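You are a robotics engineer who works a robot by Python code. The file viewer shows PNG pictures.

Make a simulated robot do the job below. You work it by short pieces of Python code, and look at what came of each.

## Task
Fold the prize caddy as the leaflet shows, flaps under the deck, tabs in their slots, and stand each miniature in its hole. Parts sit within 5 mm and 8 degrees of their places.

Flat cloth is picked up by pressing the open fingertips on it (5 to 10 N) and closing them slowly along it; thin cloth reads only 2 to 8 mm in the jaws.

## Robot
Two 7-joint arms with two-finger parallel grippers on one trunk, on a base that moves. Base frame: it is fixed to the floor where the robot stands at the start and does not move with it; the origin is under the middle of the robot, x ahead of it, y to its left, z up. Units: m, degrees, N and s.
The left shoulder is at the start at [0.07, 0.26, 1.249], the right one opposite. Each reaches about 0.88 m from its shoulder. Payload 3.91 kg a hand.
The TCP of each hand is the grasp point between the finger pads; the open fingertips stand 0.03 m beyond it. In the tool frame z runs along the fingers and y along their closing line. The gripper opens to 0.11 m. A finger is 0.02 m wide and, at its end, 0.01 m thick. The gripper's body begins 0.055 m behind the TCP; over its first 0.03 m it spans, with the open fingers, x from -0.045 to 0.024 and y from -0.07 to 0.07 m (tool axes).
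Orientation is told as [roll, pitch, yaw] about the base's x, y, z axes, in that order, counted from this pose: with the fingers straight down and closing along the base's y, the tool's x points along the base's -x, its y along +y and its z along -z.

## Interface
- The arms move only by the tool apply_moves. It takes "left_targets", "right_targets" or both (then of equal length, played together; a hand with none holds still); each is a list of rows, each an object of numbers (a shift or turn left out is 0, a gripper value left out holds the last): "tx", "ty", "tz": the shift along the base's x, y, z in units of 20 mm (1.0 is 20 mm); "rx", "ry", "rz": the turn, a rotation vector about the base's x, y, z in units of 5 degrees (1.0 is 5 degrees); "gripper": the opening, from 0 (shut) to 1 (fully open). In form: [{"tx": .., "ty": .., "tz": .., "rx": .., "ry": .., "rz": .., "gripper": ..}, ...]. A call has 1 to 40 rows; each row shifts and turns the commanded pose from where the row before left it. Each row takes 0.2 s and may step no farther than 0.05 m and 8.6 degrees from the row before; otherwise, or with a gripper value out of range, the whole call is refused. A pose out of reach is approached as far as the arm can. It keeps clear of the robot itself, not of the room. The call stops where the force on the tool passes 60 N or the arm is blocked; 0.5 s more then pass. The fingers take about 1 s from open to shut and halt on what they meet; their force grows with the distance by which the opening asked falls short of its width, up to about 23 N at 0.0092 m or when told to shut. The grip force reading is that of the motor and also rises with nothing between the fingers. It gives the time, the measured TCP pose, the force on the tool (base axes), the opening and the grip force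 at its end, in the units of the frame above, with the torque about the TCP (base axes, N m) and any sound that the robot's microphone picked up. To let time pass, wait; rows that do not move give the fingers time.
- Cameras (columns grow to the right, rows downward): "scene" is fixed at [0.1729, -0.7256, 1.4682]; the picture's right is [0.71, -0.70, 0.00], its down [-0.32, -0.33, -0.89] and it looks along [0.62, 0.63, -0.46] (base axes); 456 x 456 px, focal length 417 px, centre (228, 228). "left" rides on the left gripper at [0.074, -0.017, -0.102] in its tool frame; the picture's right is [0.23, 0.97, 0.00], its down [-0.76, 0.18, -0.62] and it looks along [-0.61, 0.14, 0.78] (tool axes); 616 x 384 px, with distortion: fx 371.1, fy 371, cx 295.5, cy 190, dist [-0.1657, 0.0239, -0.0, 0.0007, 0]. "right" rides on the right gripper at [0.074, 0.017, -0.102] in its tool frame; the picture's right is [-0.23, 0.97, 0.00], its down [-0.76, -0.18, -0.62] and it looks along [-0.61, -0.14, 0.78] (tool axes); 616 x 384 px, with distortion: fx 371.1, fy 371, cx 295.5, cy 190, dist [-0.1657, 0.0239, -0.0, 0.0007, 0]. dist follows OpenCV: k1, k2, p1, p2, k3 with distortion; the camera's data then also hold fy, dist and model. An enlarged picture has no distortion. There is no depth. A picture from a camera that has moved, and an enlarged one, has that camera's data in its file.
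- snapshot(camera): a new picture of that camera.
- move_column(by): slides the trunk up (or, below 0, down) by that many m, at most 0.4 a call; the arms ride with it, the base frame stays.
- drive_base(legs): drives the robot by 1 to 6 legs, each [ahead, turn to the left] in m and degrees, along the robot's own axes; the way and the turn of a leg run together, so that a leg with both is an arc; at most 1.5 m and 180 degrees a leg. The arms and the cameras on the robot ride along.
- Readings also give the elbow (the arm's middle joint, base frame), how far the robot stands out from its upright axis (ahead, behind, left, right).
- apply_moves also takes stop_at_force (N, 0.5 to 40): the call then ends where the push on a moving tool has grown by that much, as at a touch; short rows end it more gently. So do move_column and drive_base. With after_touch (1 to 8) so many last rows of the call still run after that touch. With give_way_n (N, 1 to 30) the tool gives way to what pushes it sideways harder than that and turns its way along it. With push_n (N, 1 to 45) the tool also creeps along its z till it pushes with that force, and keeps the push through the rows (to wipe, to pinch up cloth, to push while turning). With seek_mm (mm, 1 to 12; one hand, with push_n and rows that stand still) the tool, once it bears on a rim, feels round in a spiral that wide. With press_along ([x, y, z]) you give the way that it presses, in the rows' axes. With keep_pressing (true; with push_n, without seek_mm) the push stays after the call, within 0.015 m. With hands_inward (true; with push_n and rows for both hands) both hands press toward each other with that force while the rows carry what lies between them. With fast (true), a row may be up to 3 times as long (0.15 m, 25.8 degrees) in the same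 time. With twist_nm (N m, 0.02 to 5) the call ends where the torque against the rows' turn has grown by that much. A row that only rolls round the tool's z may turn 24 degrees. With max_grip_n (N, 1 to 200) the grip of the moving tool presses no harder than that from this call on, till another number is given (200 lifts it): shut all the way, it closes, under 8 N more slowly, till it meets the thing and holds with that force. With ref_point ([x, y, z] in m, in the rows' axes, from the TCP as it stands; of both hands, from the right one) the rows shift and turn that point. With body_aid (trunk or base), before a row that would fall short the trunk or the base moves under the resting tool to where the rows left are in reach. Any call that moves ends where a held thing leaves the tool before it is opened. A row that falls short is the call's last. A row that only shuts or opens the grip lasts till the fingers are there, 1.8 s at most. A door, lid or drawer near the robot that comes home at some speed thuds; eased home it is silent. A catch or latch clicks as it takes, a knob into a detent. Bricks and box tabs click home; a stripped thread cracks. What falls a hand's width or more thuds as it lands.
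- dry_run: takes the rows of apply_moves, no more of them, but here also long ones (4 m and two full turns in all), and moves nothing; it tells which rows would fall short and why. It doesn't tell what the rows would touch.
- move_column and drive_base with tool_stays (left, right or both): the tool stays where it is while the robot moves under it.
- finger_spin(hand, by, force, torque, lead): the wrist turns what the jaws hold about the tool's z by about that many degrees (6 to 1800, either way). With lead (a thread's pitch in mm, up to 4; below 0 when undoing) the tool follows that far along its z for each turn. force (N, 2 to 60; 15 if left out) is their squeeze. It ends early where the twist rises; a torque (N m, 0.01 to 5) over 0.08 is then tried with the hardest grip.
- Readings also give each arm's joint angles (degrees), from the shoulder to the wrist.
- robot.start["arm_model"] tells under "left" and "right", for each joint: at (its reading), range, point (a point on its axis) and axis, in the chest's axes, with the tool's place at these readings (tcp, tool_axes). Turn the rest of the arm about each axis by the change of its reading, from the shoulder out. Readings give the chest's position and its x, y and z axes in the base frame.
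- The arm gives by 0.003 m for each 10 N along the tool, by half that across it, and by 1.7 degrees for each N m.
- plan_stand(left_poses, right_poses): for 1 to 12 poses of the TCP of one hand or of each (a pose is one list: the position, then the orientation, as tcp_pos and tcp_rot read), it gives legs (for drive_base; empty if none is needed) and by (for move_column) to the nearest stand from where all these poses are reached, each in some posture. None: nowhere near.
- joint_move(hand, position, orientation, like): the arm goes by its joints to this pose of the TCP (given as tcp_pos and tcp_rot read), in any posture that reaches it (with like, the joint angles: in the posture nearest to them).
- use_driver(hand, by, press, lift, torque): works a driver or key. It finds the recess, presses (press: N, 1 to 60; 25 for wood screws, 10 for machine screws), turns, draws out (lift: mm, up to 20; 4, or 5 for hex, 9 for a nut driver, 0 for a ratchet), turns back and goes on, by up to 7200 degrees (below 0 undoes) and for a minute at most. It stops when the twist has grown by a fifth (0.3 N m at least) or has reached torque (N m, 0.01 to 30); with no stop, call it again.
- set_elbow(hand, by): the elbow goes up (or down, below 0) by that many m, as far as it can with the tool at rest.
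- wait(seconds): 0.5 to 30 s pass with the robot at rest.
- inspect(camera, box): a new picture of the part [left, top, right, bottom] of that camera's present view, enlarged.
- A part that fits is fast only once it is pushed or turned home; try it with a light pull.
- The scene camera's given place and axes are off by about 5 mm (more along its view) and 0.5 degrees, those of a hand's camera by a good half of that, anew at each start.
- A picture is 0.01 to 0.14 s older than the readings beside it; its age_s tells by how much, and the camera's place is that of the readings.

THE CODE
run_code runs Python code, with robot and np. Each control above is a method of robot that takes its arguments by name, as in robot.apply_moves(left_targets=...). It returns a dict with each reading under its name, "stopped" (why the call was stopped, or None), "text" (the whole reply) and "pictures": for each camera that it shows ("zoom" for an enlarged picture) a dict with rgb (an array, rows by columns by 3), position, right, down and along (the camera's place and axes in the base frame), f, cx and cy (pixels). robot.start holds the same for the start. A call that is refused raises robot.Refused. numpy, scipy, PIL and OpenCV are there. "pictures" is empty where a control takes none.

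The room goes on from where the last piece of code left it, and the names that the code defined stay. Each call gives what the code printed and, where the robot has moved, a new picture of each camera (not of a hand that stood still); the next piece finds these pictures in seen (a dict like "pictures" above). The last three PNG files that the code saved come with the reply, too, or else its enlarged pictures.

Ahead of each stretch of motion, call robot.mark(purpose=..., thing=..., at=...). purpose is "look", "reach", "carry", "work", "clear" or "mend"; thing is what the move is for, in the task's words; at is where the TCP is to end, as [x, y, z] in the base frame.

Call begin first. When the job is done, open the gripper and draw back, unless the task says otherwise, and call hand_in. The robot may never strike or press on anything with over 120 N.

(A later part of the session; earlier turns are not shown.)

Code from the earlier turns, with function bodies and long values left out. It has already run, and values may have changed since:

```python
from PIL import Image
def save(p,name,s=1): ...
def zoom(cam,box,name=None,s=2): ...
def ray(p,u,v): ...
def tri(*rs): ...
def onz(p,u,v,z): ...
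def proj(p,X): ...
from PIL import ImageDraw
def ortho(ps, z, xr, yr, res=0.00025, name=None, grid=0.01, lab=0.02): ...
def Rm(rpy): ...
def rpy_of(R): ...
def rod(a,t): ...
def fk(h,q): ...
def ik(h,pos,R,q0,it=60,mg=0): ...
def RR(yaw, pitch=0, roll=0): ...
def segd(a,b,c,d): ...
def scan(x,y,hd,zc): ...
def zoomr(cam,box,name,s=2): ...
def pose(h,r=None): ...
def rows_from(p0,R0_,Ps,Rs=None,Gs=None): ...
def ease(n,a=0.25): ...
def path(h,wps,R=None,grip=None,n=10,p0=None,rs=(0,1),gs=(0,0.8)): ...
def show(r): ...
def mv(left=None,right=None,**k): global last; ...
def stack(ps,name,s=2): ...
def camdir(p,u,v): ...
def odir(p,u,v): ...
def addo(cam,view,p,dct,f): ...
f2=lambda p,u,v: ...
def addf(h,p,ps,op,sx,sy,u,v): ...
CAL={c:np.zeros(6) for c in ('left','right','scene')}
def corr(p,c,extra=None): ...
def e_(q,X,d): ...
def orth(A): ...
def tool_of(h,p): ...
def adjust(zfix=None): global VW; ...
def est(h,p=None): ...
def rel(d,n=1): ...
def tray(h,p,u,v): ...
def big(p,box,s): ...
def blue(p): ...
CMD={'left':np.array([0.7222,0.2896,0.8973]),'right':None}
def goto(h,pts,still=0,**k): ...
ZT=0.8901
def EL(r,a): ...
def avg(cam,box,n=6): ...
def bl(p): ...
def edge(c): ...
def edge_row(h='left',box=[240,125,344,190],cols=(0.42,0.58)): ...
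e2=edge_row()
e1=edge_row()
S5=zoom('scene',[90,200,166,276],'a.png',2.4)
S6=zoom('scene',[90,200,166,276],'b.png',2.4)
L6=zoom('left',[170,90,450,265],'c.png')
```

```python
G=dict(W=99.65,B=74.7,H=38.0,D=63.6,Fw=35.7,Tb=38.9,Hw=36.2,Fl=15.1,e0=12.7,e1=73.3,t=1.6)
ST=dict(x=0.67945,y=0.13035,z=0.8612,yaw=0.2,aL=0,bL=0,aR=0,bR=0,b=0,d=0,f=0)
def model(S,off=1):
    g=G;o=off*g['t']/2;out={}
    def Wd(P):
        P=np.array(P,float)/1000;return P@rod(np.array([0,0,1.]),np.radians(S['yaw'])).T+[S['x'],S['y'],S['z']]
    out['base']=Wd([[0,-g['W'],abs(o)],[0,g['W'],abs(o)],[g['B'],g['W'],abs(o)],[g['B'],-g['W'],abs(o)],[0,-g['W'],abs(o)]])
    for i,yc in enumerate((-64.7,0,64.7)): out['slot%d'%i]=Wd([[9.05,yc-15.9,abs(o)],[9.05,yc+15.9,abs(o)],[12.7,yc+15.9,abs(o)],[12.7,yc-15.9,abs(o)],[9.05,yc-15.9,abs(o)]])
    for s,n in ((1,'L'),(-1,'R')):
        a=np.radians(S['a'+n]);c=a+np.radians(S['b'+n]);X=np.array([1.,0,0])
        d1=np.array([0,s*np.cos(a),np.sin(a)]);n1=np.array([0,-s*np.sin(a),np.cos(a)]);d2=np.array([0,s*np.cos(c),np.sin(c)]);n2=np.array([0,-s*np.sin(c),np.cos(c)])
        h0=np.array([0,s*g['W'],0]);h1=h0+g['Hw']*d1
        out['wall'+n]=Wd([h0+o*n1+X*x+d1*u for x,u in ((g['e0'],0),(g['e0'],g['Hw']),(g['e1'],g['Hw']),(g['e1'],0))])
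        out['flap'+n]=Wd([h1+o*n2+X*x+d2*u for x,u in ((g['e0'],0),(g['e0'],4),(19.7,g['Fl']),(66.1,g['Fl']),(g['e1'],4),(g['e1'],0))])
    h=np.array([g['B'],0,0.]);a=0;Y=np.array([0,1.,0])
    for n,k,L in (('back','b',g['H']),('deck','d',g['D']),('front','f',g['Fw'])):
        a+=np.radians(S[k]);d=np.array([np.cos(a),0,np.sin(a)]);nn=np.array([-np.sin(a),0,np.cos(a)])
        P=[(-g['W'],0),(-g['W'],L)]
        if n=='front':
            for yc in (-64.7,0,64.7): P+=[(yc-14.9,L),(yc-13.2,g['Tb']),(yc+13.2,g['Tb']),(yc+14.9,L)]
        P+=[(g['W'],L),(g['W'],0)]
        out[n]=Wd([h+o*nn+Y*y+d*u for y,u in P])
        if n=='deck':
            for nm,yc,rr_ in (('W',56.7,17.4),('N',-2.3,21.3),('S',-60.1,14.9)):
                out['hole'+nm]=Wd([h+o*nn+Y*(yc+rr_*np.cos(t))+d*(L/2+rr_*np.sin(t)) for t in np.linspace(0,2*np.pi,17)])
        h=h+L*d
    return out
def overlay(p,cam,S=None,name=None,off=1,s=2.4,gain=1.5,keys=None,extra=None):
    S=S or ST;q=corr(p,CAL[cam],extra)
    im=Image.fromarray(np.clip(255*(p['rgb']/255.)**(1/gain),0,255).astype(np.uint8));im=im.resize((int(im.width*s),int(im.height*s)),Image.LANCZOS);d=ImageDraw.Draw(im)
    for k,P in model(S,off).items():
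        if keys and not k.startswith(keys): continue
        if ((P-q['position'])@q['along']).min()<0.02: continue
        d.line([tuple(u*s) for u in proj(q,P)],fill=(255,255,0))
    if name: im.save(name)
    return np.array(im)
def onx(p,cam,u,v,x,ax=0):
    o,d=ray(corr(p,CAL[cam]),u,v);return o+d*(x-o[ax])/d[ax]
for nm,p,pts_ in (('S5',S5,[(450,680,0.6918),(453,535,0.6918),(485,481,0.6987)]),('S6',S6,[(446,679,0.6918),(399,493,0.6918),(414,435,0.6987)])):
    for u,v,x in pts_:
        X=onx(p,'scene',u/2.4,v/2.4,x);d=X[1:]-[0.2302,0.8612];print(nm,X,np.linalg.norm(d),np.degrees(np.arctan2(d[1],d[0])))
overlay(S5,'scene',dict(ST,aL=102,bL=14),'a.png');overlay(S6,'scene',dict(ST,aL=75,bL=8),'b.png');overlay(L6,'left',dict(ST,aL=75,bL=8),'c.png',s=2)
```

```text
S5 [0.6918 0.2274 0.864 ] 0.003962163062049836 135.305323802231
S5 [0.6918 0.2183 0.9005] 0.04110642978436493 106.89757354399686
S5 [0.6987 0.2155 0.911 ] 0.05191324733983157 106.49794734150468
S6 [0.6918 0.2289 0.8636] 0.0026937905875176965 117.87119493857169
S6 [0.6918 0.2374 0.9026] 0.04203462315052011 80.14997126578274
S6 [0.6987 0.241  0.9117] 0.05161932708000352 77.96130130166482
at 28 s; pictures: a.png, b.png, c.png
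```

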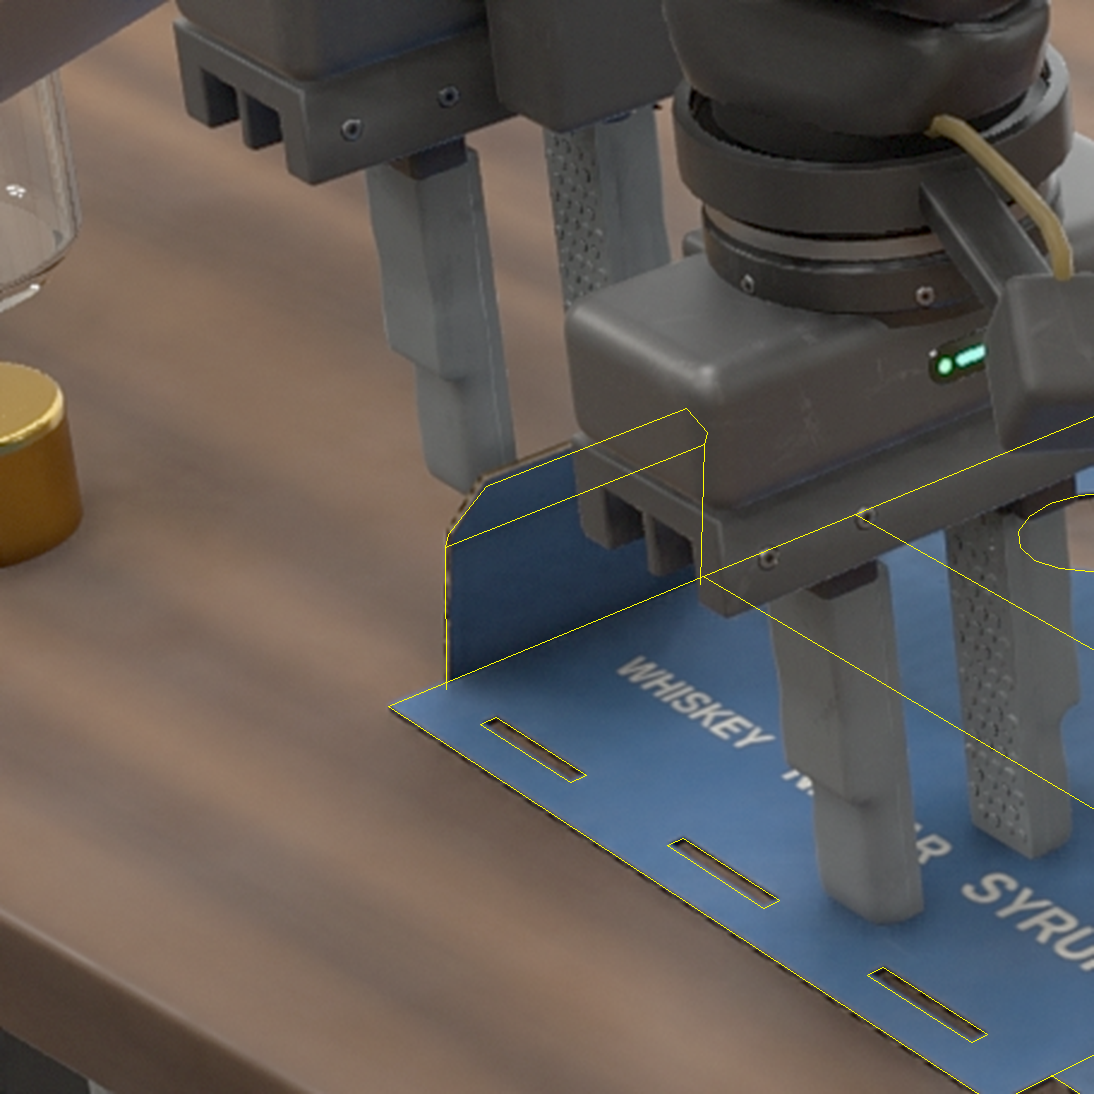

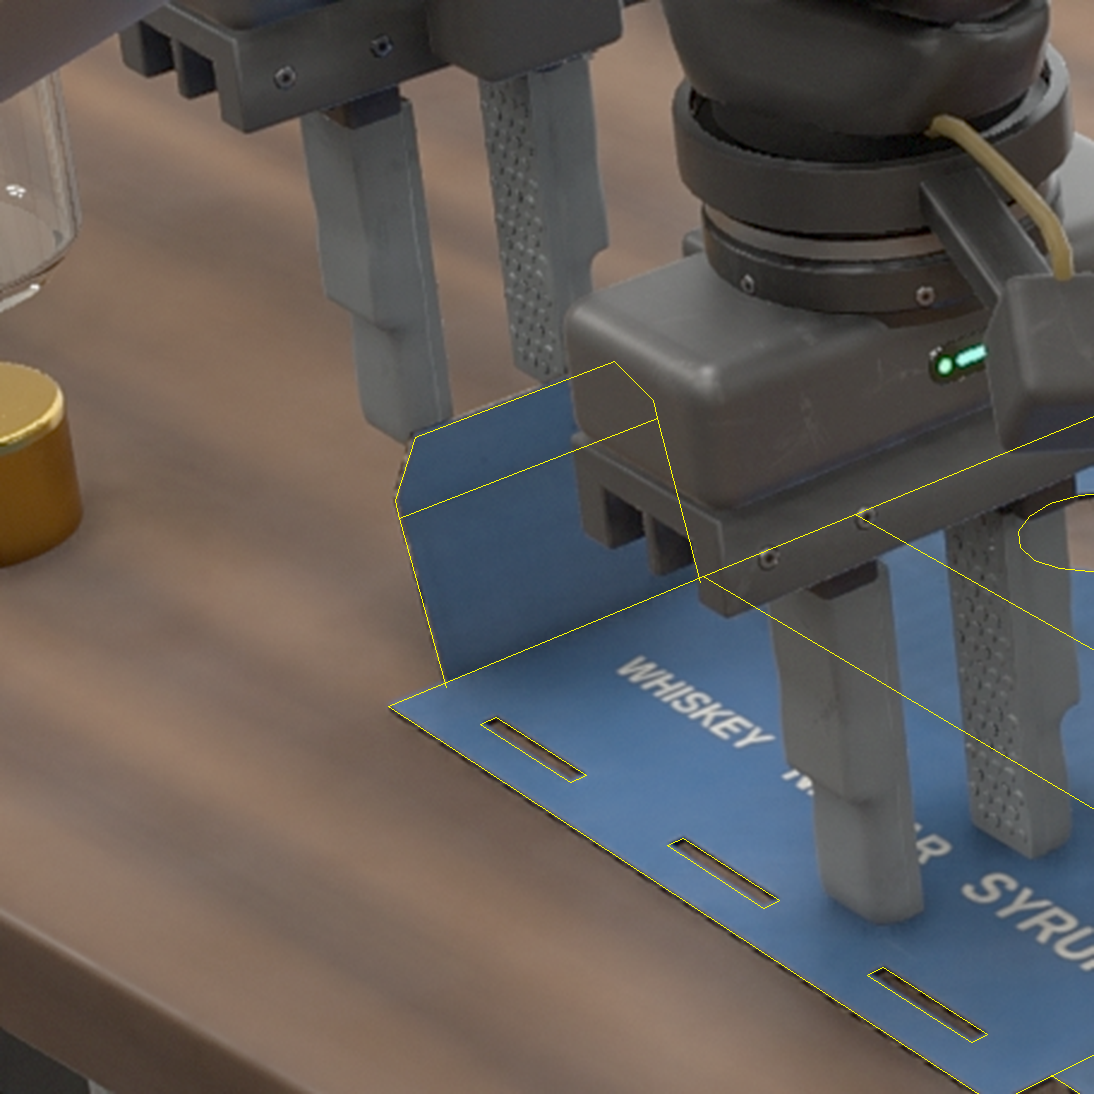

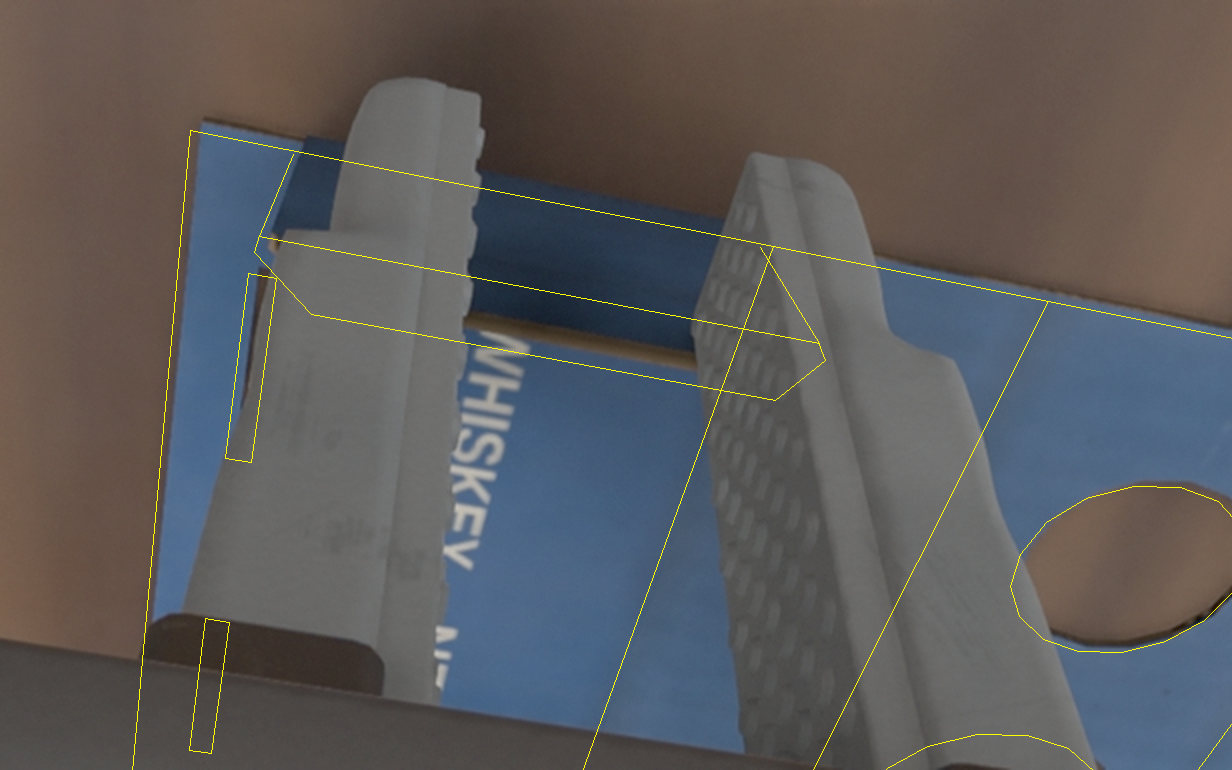

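```python
o,d=tray('left',L6,580/2,333/2);X=o+d*(-0.01-o[0])/d[0];print('height over tip if at the face',1000*(0.03-X[2]))
goto('left',[EL(46,68),EL(46,63)],still=2)
S6=zoom('scene',[90,200,166,276]);overlay(S6,'scene',dict(ST,aL=75,bL=3),'b.png',keys=('wallL','flapL','base'))
L6=zoom('left',[170,90,450,265],'c.png')
```

```text
height over tip if at the face 5.71411389035599
t 28.5 stopped None
  left [0.7228, 0.2612, 0.9326] [0.0, 0.2, -90.0] F [0.4, 0.7, -0.6] T [-0.02, -0.01, -0.01] open 0.0243 0.1
  right [0.7202, 0.0997, 0.8918] [-0.2, 0.1, 90.0] F [0.0, -2.0, 10.4] T [-0.05, 0.02, -0.02] open 0.0238 0.3
  | left_mean force: [-0.17, 0.48, 0.23]
  | right_mean force: [-0.12, -1.67, 10.27]
  | right_still pressing with: 10
  | left joints allow a turn about the tool's z of: [270.0, -80.0]
at 29 s; pictures: scene, left, b.png, c.png
```

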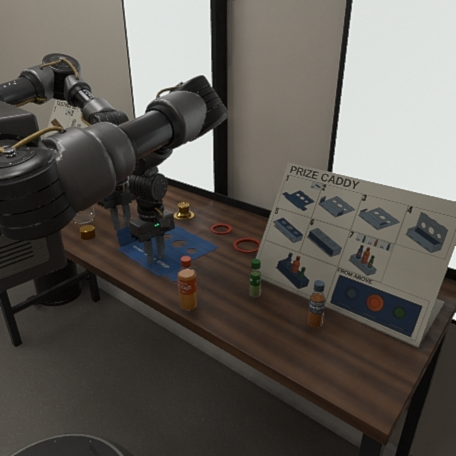

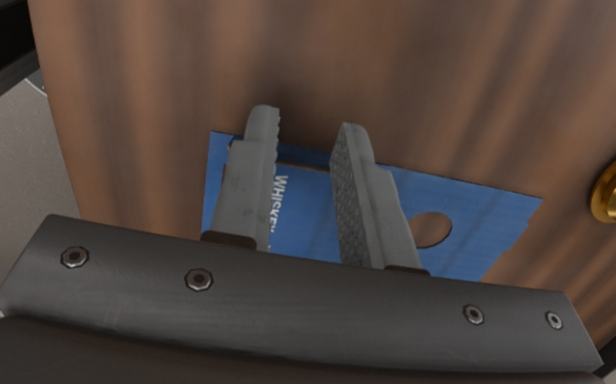

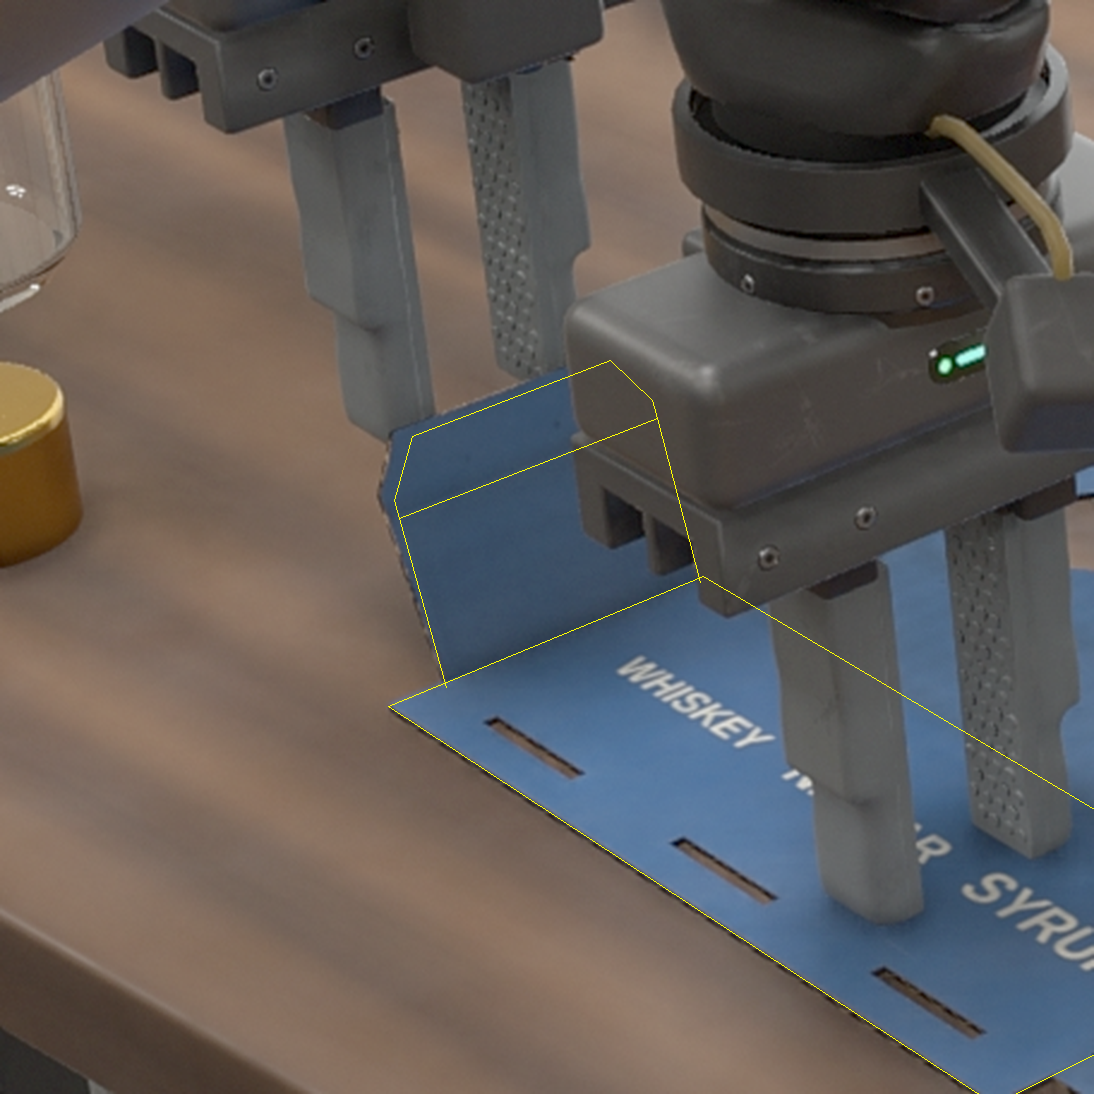

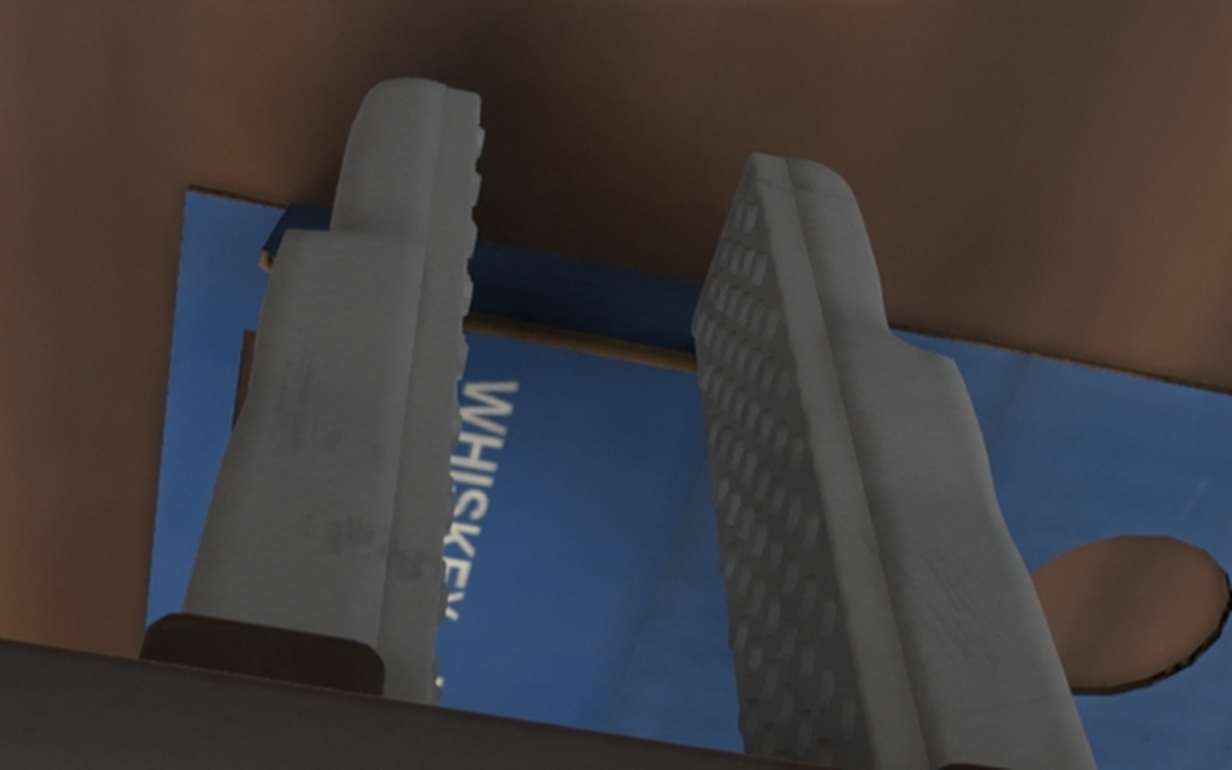

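```python
goto('left',[EL(46,56),EL(46.5,48),EL(47,42)],still=2)
S6=zoom('scene',[90,200,166,276]);overlay(S6,'scene',dict(ST,aL=60,bL=3),'b.png',keys=('wallL','flapL','base'))
L6=zoom('left',[170,90,450,265],'c.png')
```

```text
t 29.7 stopped None
  left [0.7239, 0.2738, 0.9203] [-0.1, 0.2, -90.0] F [0.4, -0.5, -0.7] T [0.02, -0.03, -0.02] open 0.0243 0.0
  right [0.7202, 0.0997, 0.8918] [-0.2, 0.1, 90.1] F [-0.3, -0.9, 11.2] T [-0.04, 0.07, 0.03] open 0.0238 0.1
  | left_mean force: [0.28, 0.02, -0.21]
  | right_mean force: [-0.29, -1.23, 9.82]
  | right_still pressing with: 10
  | left joints allow a turn about the tool's z of: [260.0, -80.0]
at 30 s; pictures: scene, left, b.png, c.png
```

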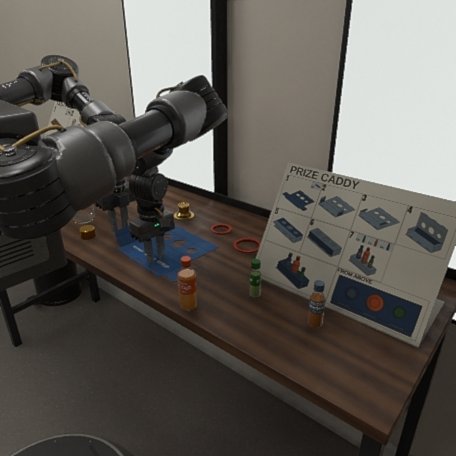

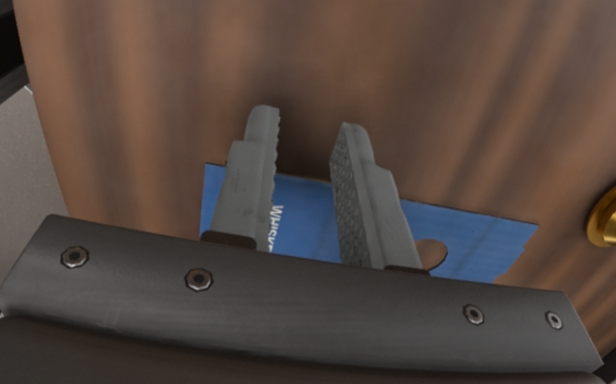

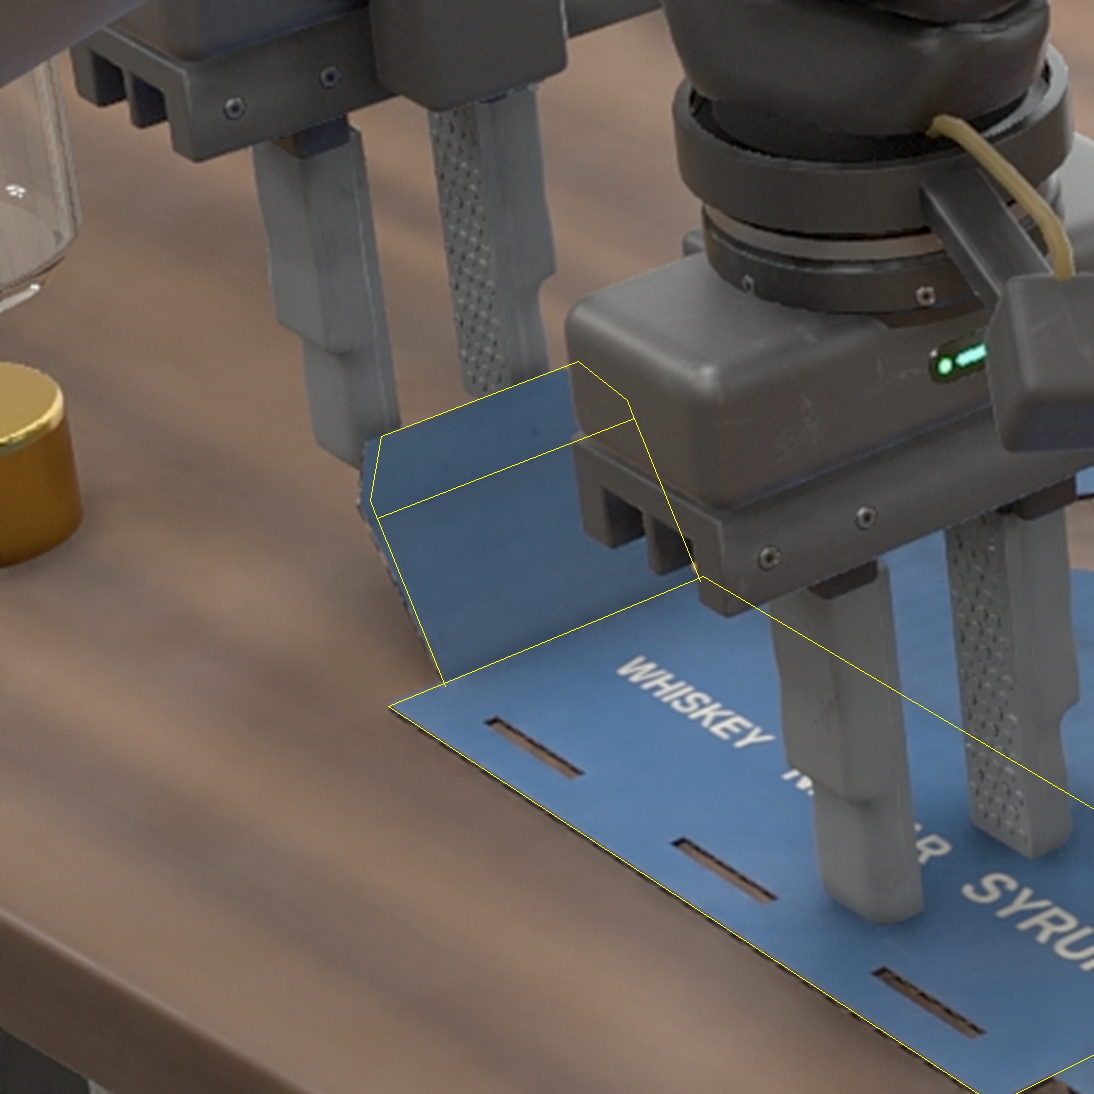

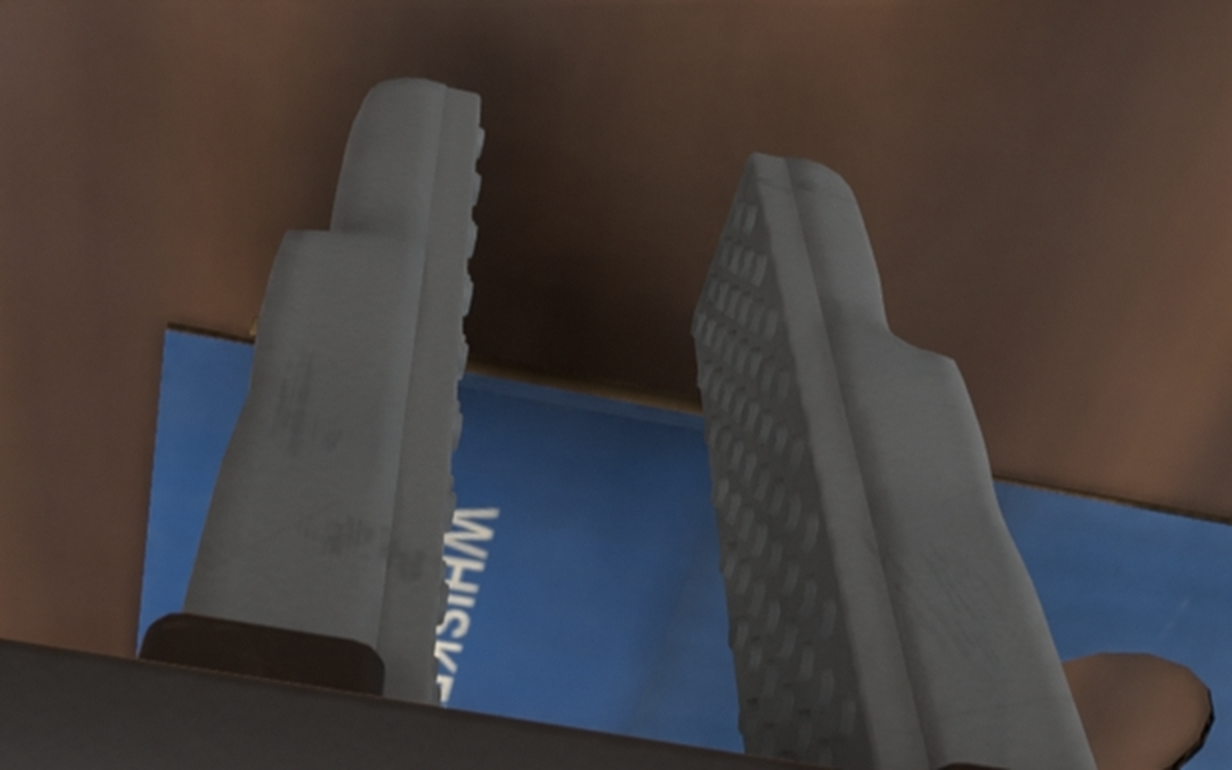

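```python
S7=avg('scene',[90,200,166,276],4)
im=overlay(S7,'scene',dict(ST,aL=52,bL=2),None,keys=('wallL','flapL'),s=6)
Image.fromarray(im[850:1850,750:1850]).save('b.png')
X=onx(S6,'scene',366/2.4,442/2.4,0.6987);d=X[1:]-[0.2302,0.8612];print(X,np.linalg.norm(d),np.degrees(np.arctan2(d[1],d[0])))
o,d=tray('left',L6,580/2,378/2)
for hh in (8,10,12,14): print(hh,1000*(o+d*(0.03-hh/1000-o[2])/d[2]))
est('left');print(CMD)
```

```text
[0.6987 0.2608 0.9027] 0.051601112109409875 53.585905245691045
8 [-13.6142   1.9694  22.    ]
10 [-12.1934   1.605   20.    ]
12 [-10.7726   1.2405  18.    ]
14 [-9.3518  0.8761 16.    ]
left read [0.7239, 0.2738, 0.9203] fk [0.723  0.2763 0.9212] cam [0.7222 0.2761 0.9212] [ -0.0931   0.1159 -90.0089]
{'left': array([0.7222, 0.2756, 0.9215]), 'right': None}
at 30 s; pictures: b.png
```

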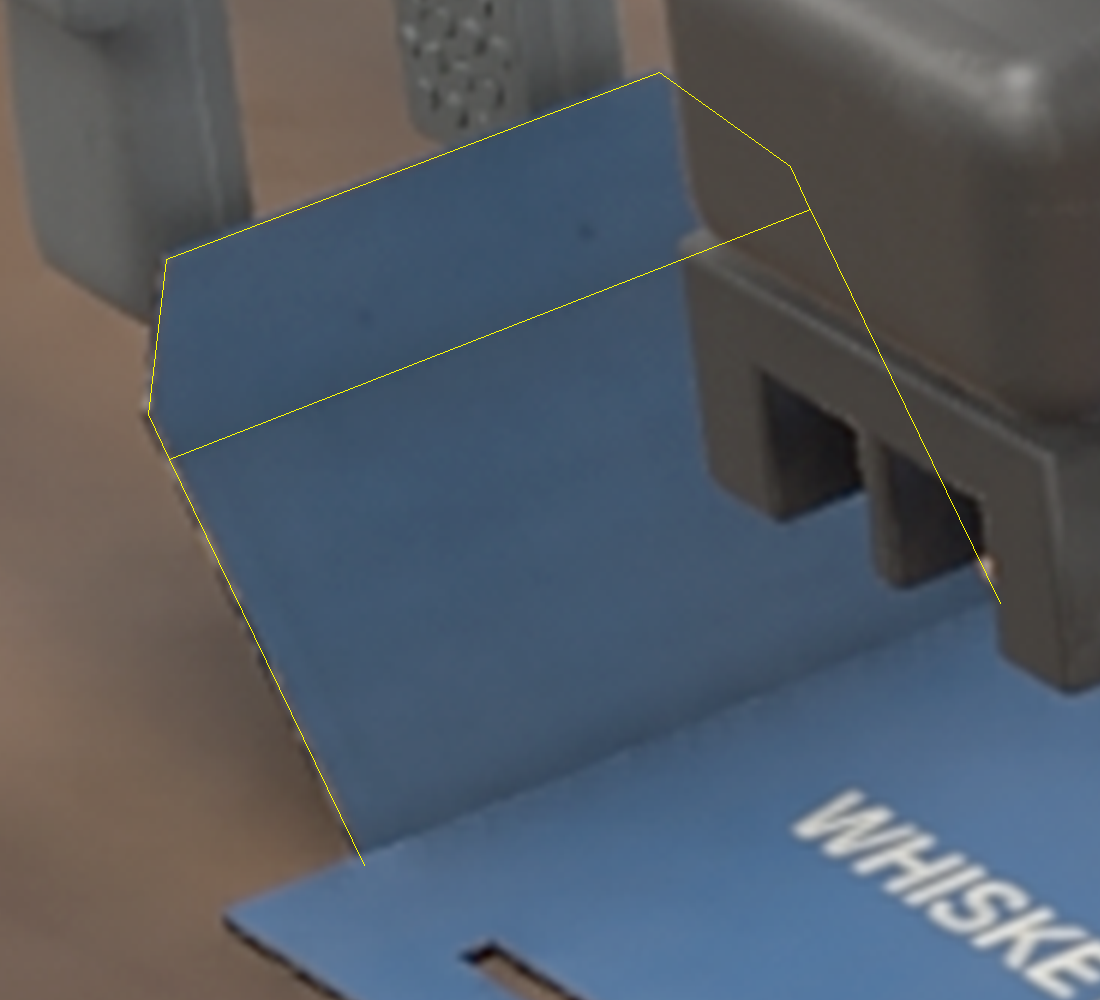

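```python
robot.mark(purpose='work',thing='fold the left end wall up, past upright so that it stays',at=[0.722,0.215,0.911])
def EW(r,a,side=1):
    # finger's leading lower edge on the wall's outer face; wall angle a
    a=np.radians(a);u=r*np.cos(a)+0.8*np.sin(a);z=r*np.sin(a)-0.8*np.cos(a)+0.8
    return [0.7222,(0.2402+u/1000) if side==1 else (YH_R-0.01-u/1000),ZT+z/1000]
goto('left',[EL(46,51),EL(43,62),EL(39,74)]+[EW(*x) for x in [(35,88),(32,102),(31,115),(31,127),(31,137),(31,143)]],still=4)
S5=zoom('scene',[90,200,166,276]);overlay(S5,'scene',dict(ST,aL=143,bL=2),'a.png',keys=('wallL','flapL','base'))
goto('left',[EW(*x) for x in [(32,133),(34,118),(38,102),(42,88),(45,77)]],still=2)
S6=zoom('scene',[90,200,166,276]);overlay(S6,'scene',dict(ST,aL=88,bL=2),'b.png',keys=('wallL','flapL','base'))
L6=zoom('left',[170,90,450,265],'c.png')
```

```text
t 32.4 stopped None
  left [0.7223, 0.2158, 0.9101] [0.0, 0.2, -90.0] F [-0.8, 0.4, 0.0] T [0.01, 0.03, -0.01] open 0.0243 0.0
  right [0.7202, 0.0998, 0.8918] [-0.2, 0.1, 90.1] F [0.6, -0.2, 9.9] T [-0.05, 0.1, 0.0] open 0.0238 0.1
  | left_mean force: [0.41, 0.37, 0.39]
  | right_mean force: [0.23, -0.94, 10.4]
  | right_still pressing with: 10
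  | left joints allow a turn about the tool's z of: [160.0, -70.0]
t 34.0 stopped None
  left [0.7229, 0.2512, 0.9358] [0.0, 0.2, -90.0] F [0.4, 1.0, 0.1] T [0.01, -0.03, -0.03] open 0.0243 0.1
  right [0.7202, 0.0998, 0.8918] [-0.2, -0.1, 90.1] F [0.4, -0.5, 9.5] T [-0.01, 0.05, 0.0] open 0.0238 0.2
  | left_mean force: [-0.49, -0.1, 0.38]
  | right_mean force: [0.19, -0.82, 10.23]
  | right_still pressing with: 10
  | left joints allow a turn about the tool's z of: [270.0, -80.0]
at 34 s; pictures: scene, left, a.png, b.png, c.png
```

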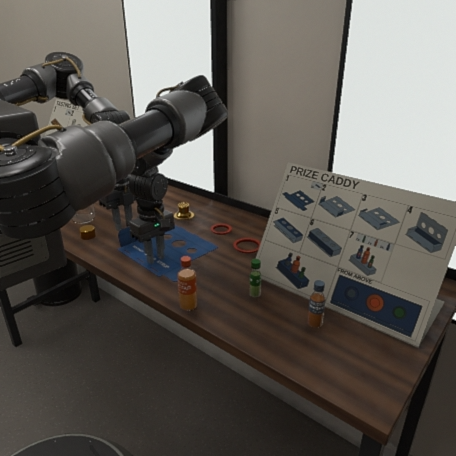

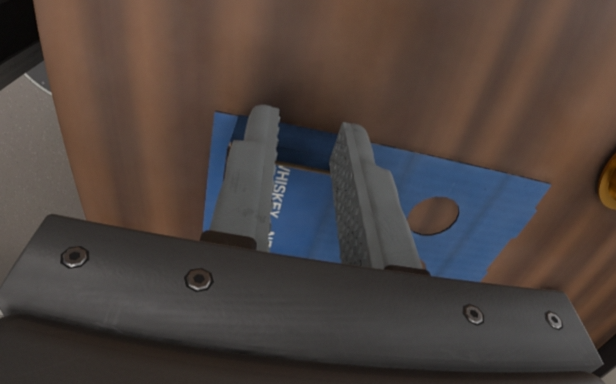

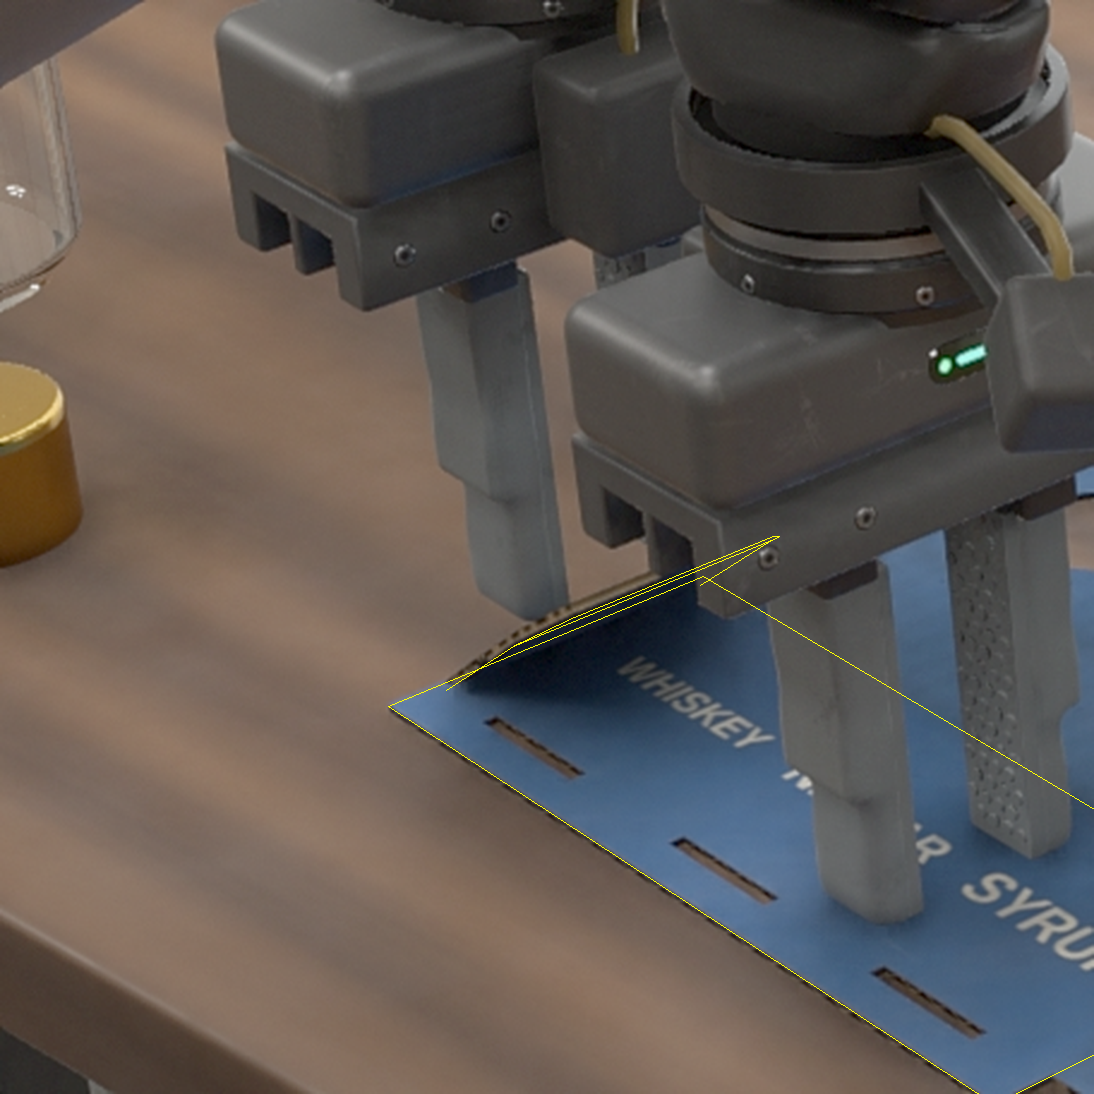

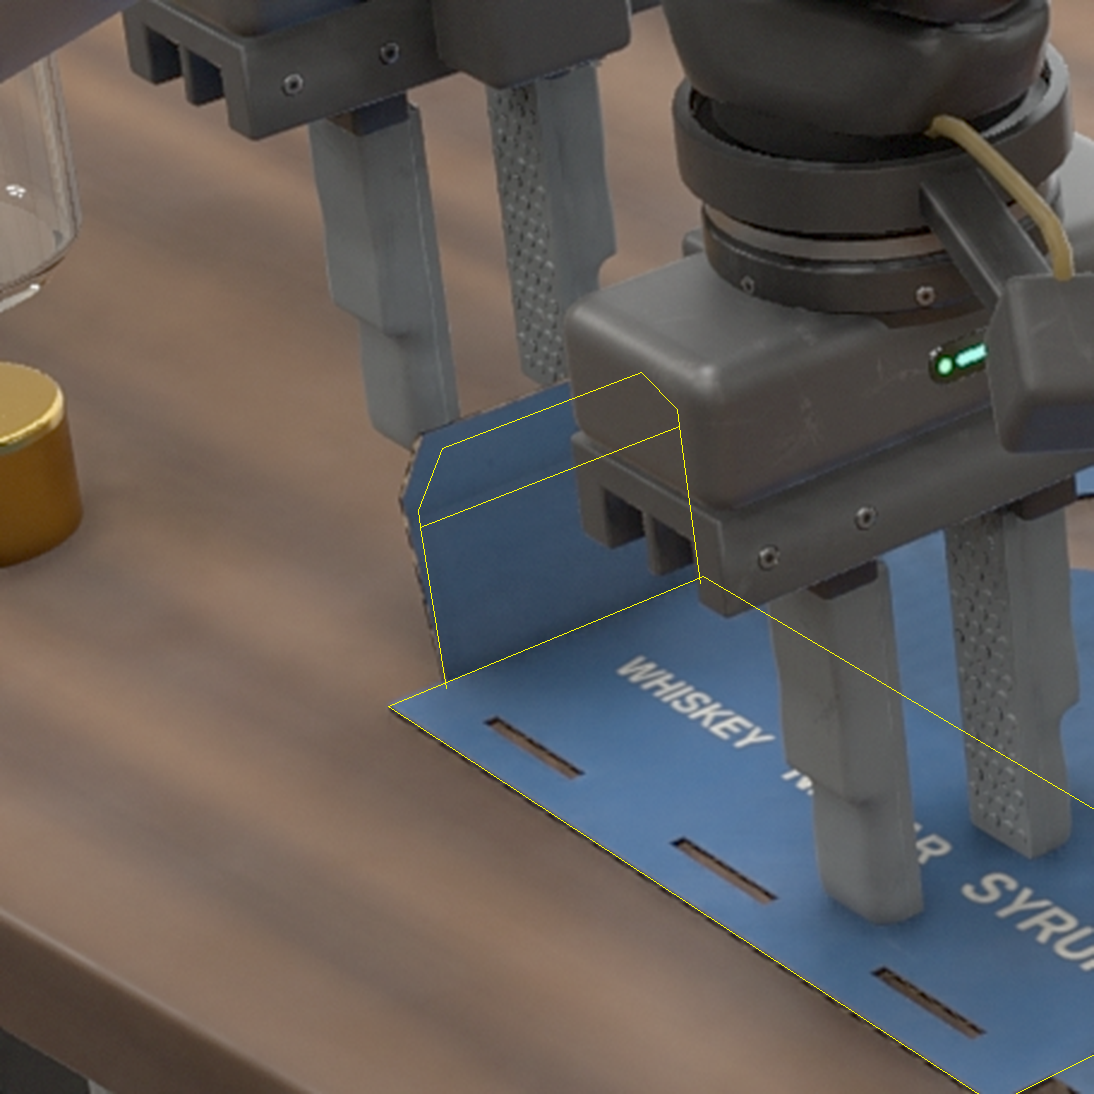

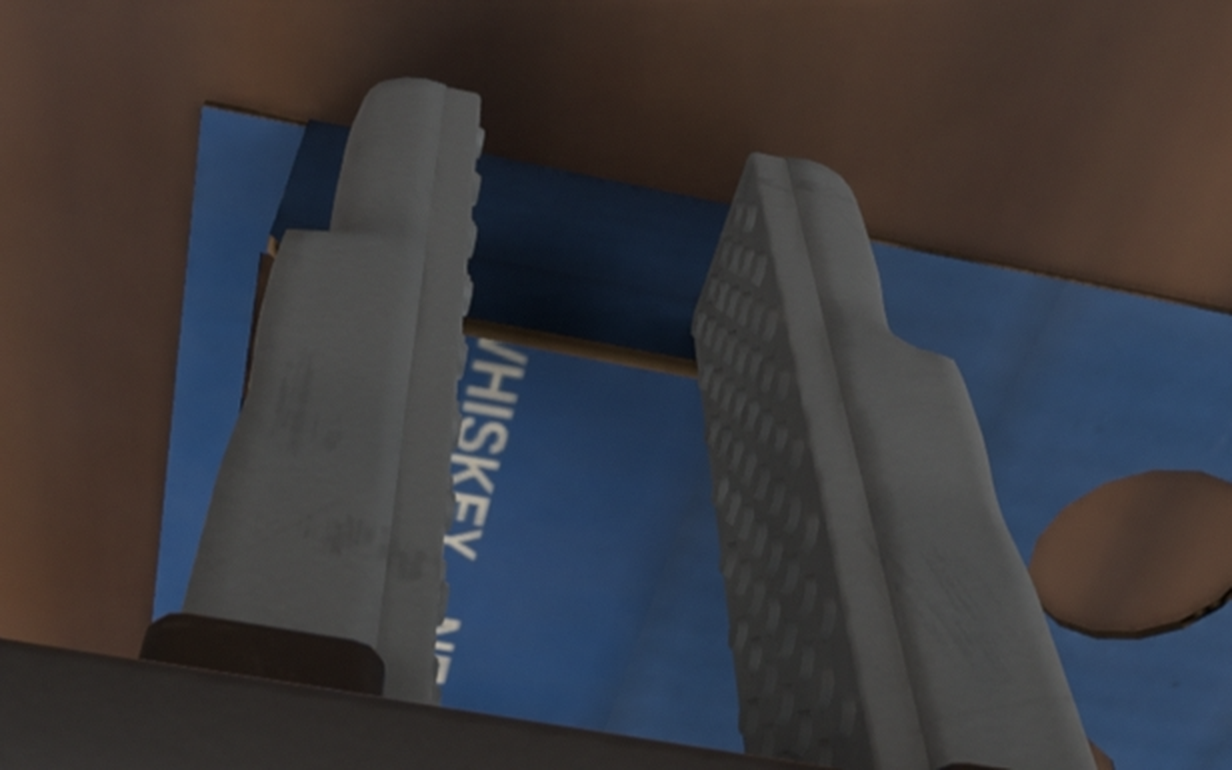

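```python
robot.mark(purpose='work',thing='crease the left end wall so that it stays upright',at=[0.722,0.211,0.896])
goto('left',[EW(*x) for x in [(40,90),(35,107),(32,125),(30,142),(29,154)]])
goto('left',[EW(*x) for x in [(29,161),(29,167),(29,172)]],still=5,stop_at_force=4)
S5=zoom('scene',[90,200,166,276]);overlay(S5,'scene',dict(ST,aL=170,bL=2),'a.png',keys=('wallL','flapL','base'))
print(CMD)
```

```text
t 35.3 stopped None
  left [0.7215, 0.2143, 0.9059] [-0.1, 0.2, -90.0] F [0.1, -0.3, 1.0] T [-0.01, -0.03, 0.0] open 0.0243 0.1
  right [0.7202, 0.0998, 0.8918] [-0.2, -0.1, 90.1] F [0.1, -1.3, 10.2] T [-0.02, 0.08, 0.0] open 0.0237 0.4
  | right_still pressing with: 10
  | left joints allow a turn about the tool's z of: [160.0, -70.0]
t 37.1 stopped None
  left [0.7221, 0.2114, 0.8963] [0.0, 0.2, -90.0] F [0.1, 0.6, 0.7] T [0.02, 0.0, 0.04] open 0.0243 0.0
  right [0.7202, 0.0998, 0.8918] [-0.2, -0.1, 90.1] F [-0.6, -1.0, 10.6] T [-0.02, 0.05, -0.02] open 0.0237 0.4
  | left_mean force: [0.17, 0.24, 0.43]
  | right_mean force: [-0.08, -0.92, 10.03]
  | right_still pressing with: 10
  | left joints allow a turn about the tool's z of: [170.0, -80.0]
{'left': array([0.7222, 0.2116, 0.8957]), 'right': None}
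at 37 s; pictures: scene, left, a.png
```

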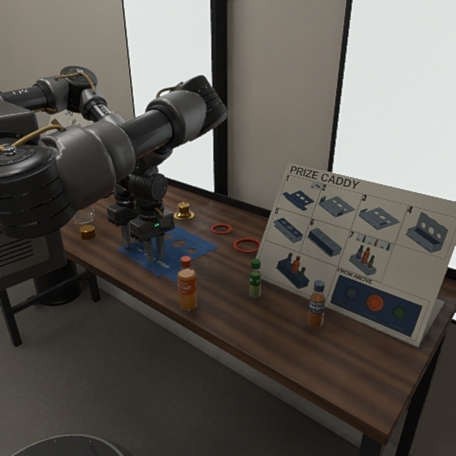

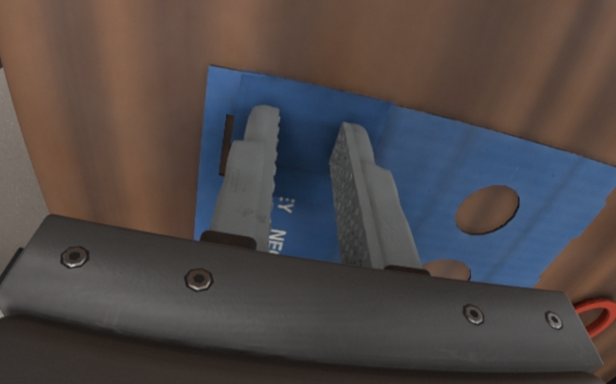

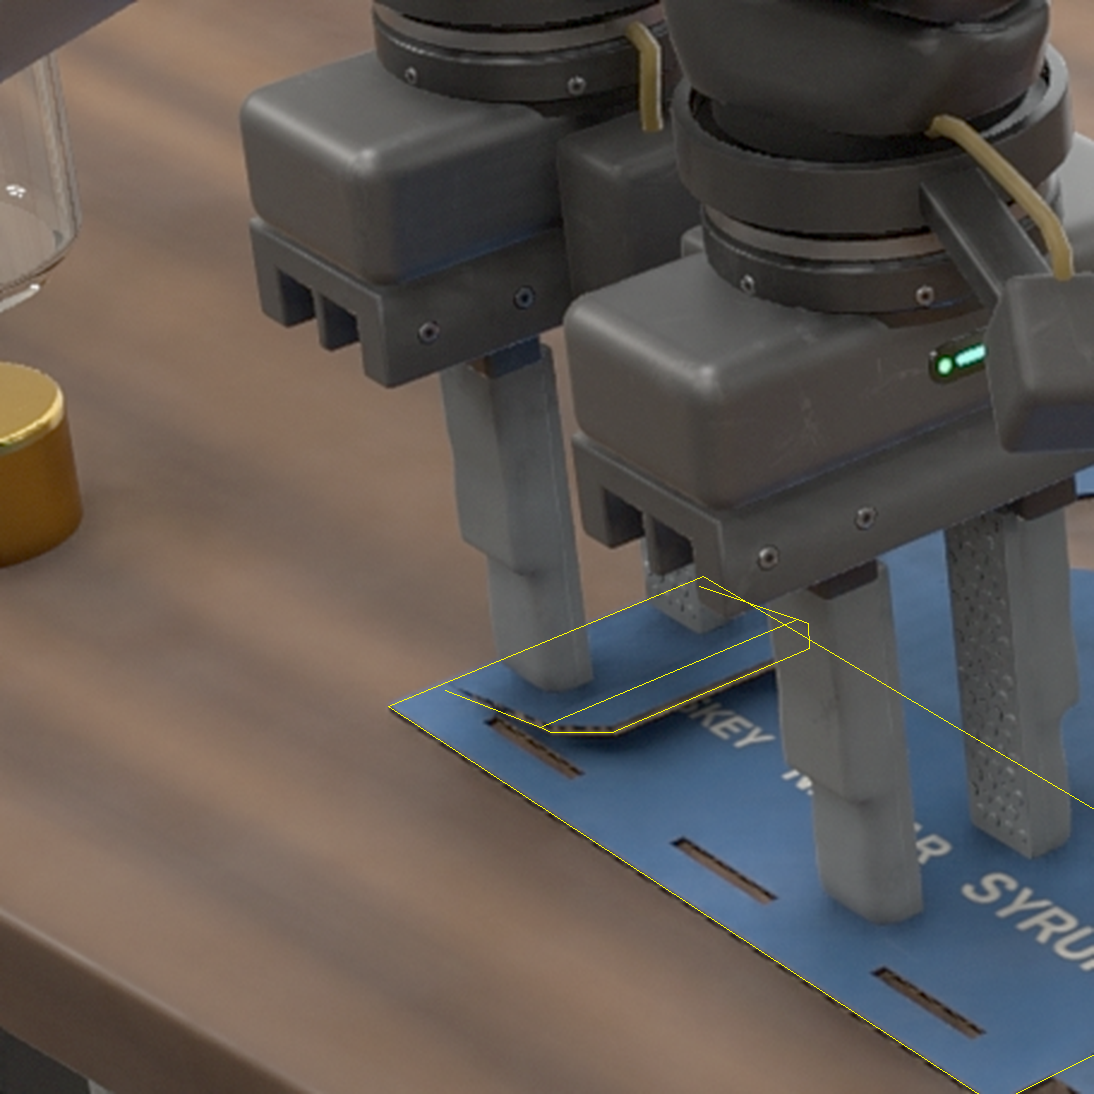

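```python
r=goto('left',[[0.7222,0.2114,z_] for z_ in (0.8947,0.8939,0.8931,0.8924)],still=3,stop_at_force=3)
r=robot.wait(seconds=2);show(r);last=r
S5=zoom('scene',[90,200,166,276]);overlay(S5,'scene',dict(ST,aL=178,bL=0),'a.png',keys=('base',))
```

```text
t 38.2 stopped stopped in row 3 (left hand): the force on the tool changed by as much as was asked; the commanded pose now lies on the row's line, as far along as the tool got
  left [0.722, 0.2118, 0.8959] [0.0, 0.2, -90.0] F [-0.2, 0.1, 0.1] T [0.03, -0.03, -0.01] open 0.0239 0.5
  right [0.7202, 0.0998, 0.8918] [-0.2, -0.1, 90.1] F [-0.7, -0.1, 10.2] T [-0.02, 0.09, -0.06] open 0.0237 0.4
  | right_still pressing with: 10
  | left joints allow a turn about the tool's z of: [170.0, -80.0]
  | stopped in row 3 (left hand): the force on the tool changed by as much as was asked; the commanded pose now lies on the row's line, as far along as the tool got
t 40.2 stopped None
  left [0.7226, 0.2104, 0.895] [-0.1, 0.2, -90.0] F [-0.5, 0.3, 1.4] T [0.0, 0.0, -0.02] open 0.024 0.0
  right [0.7202, 0.0998, 0.8918] [-0.2, -0.1, 90.1] F [0.1, -1.1, 10.0] T [-0.01, 0.09, -0.02] open 0.0237 0.3
  | left_mean force: [-0.69, 0.18, 1.4]
  | right_mean force: [0.2, -0.82, 10.04]
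  | right_still pressing with: 10
at 40 s; pictures: scene, a.png
```

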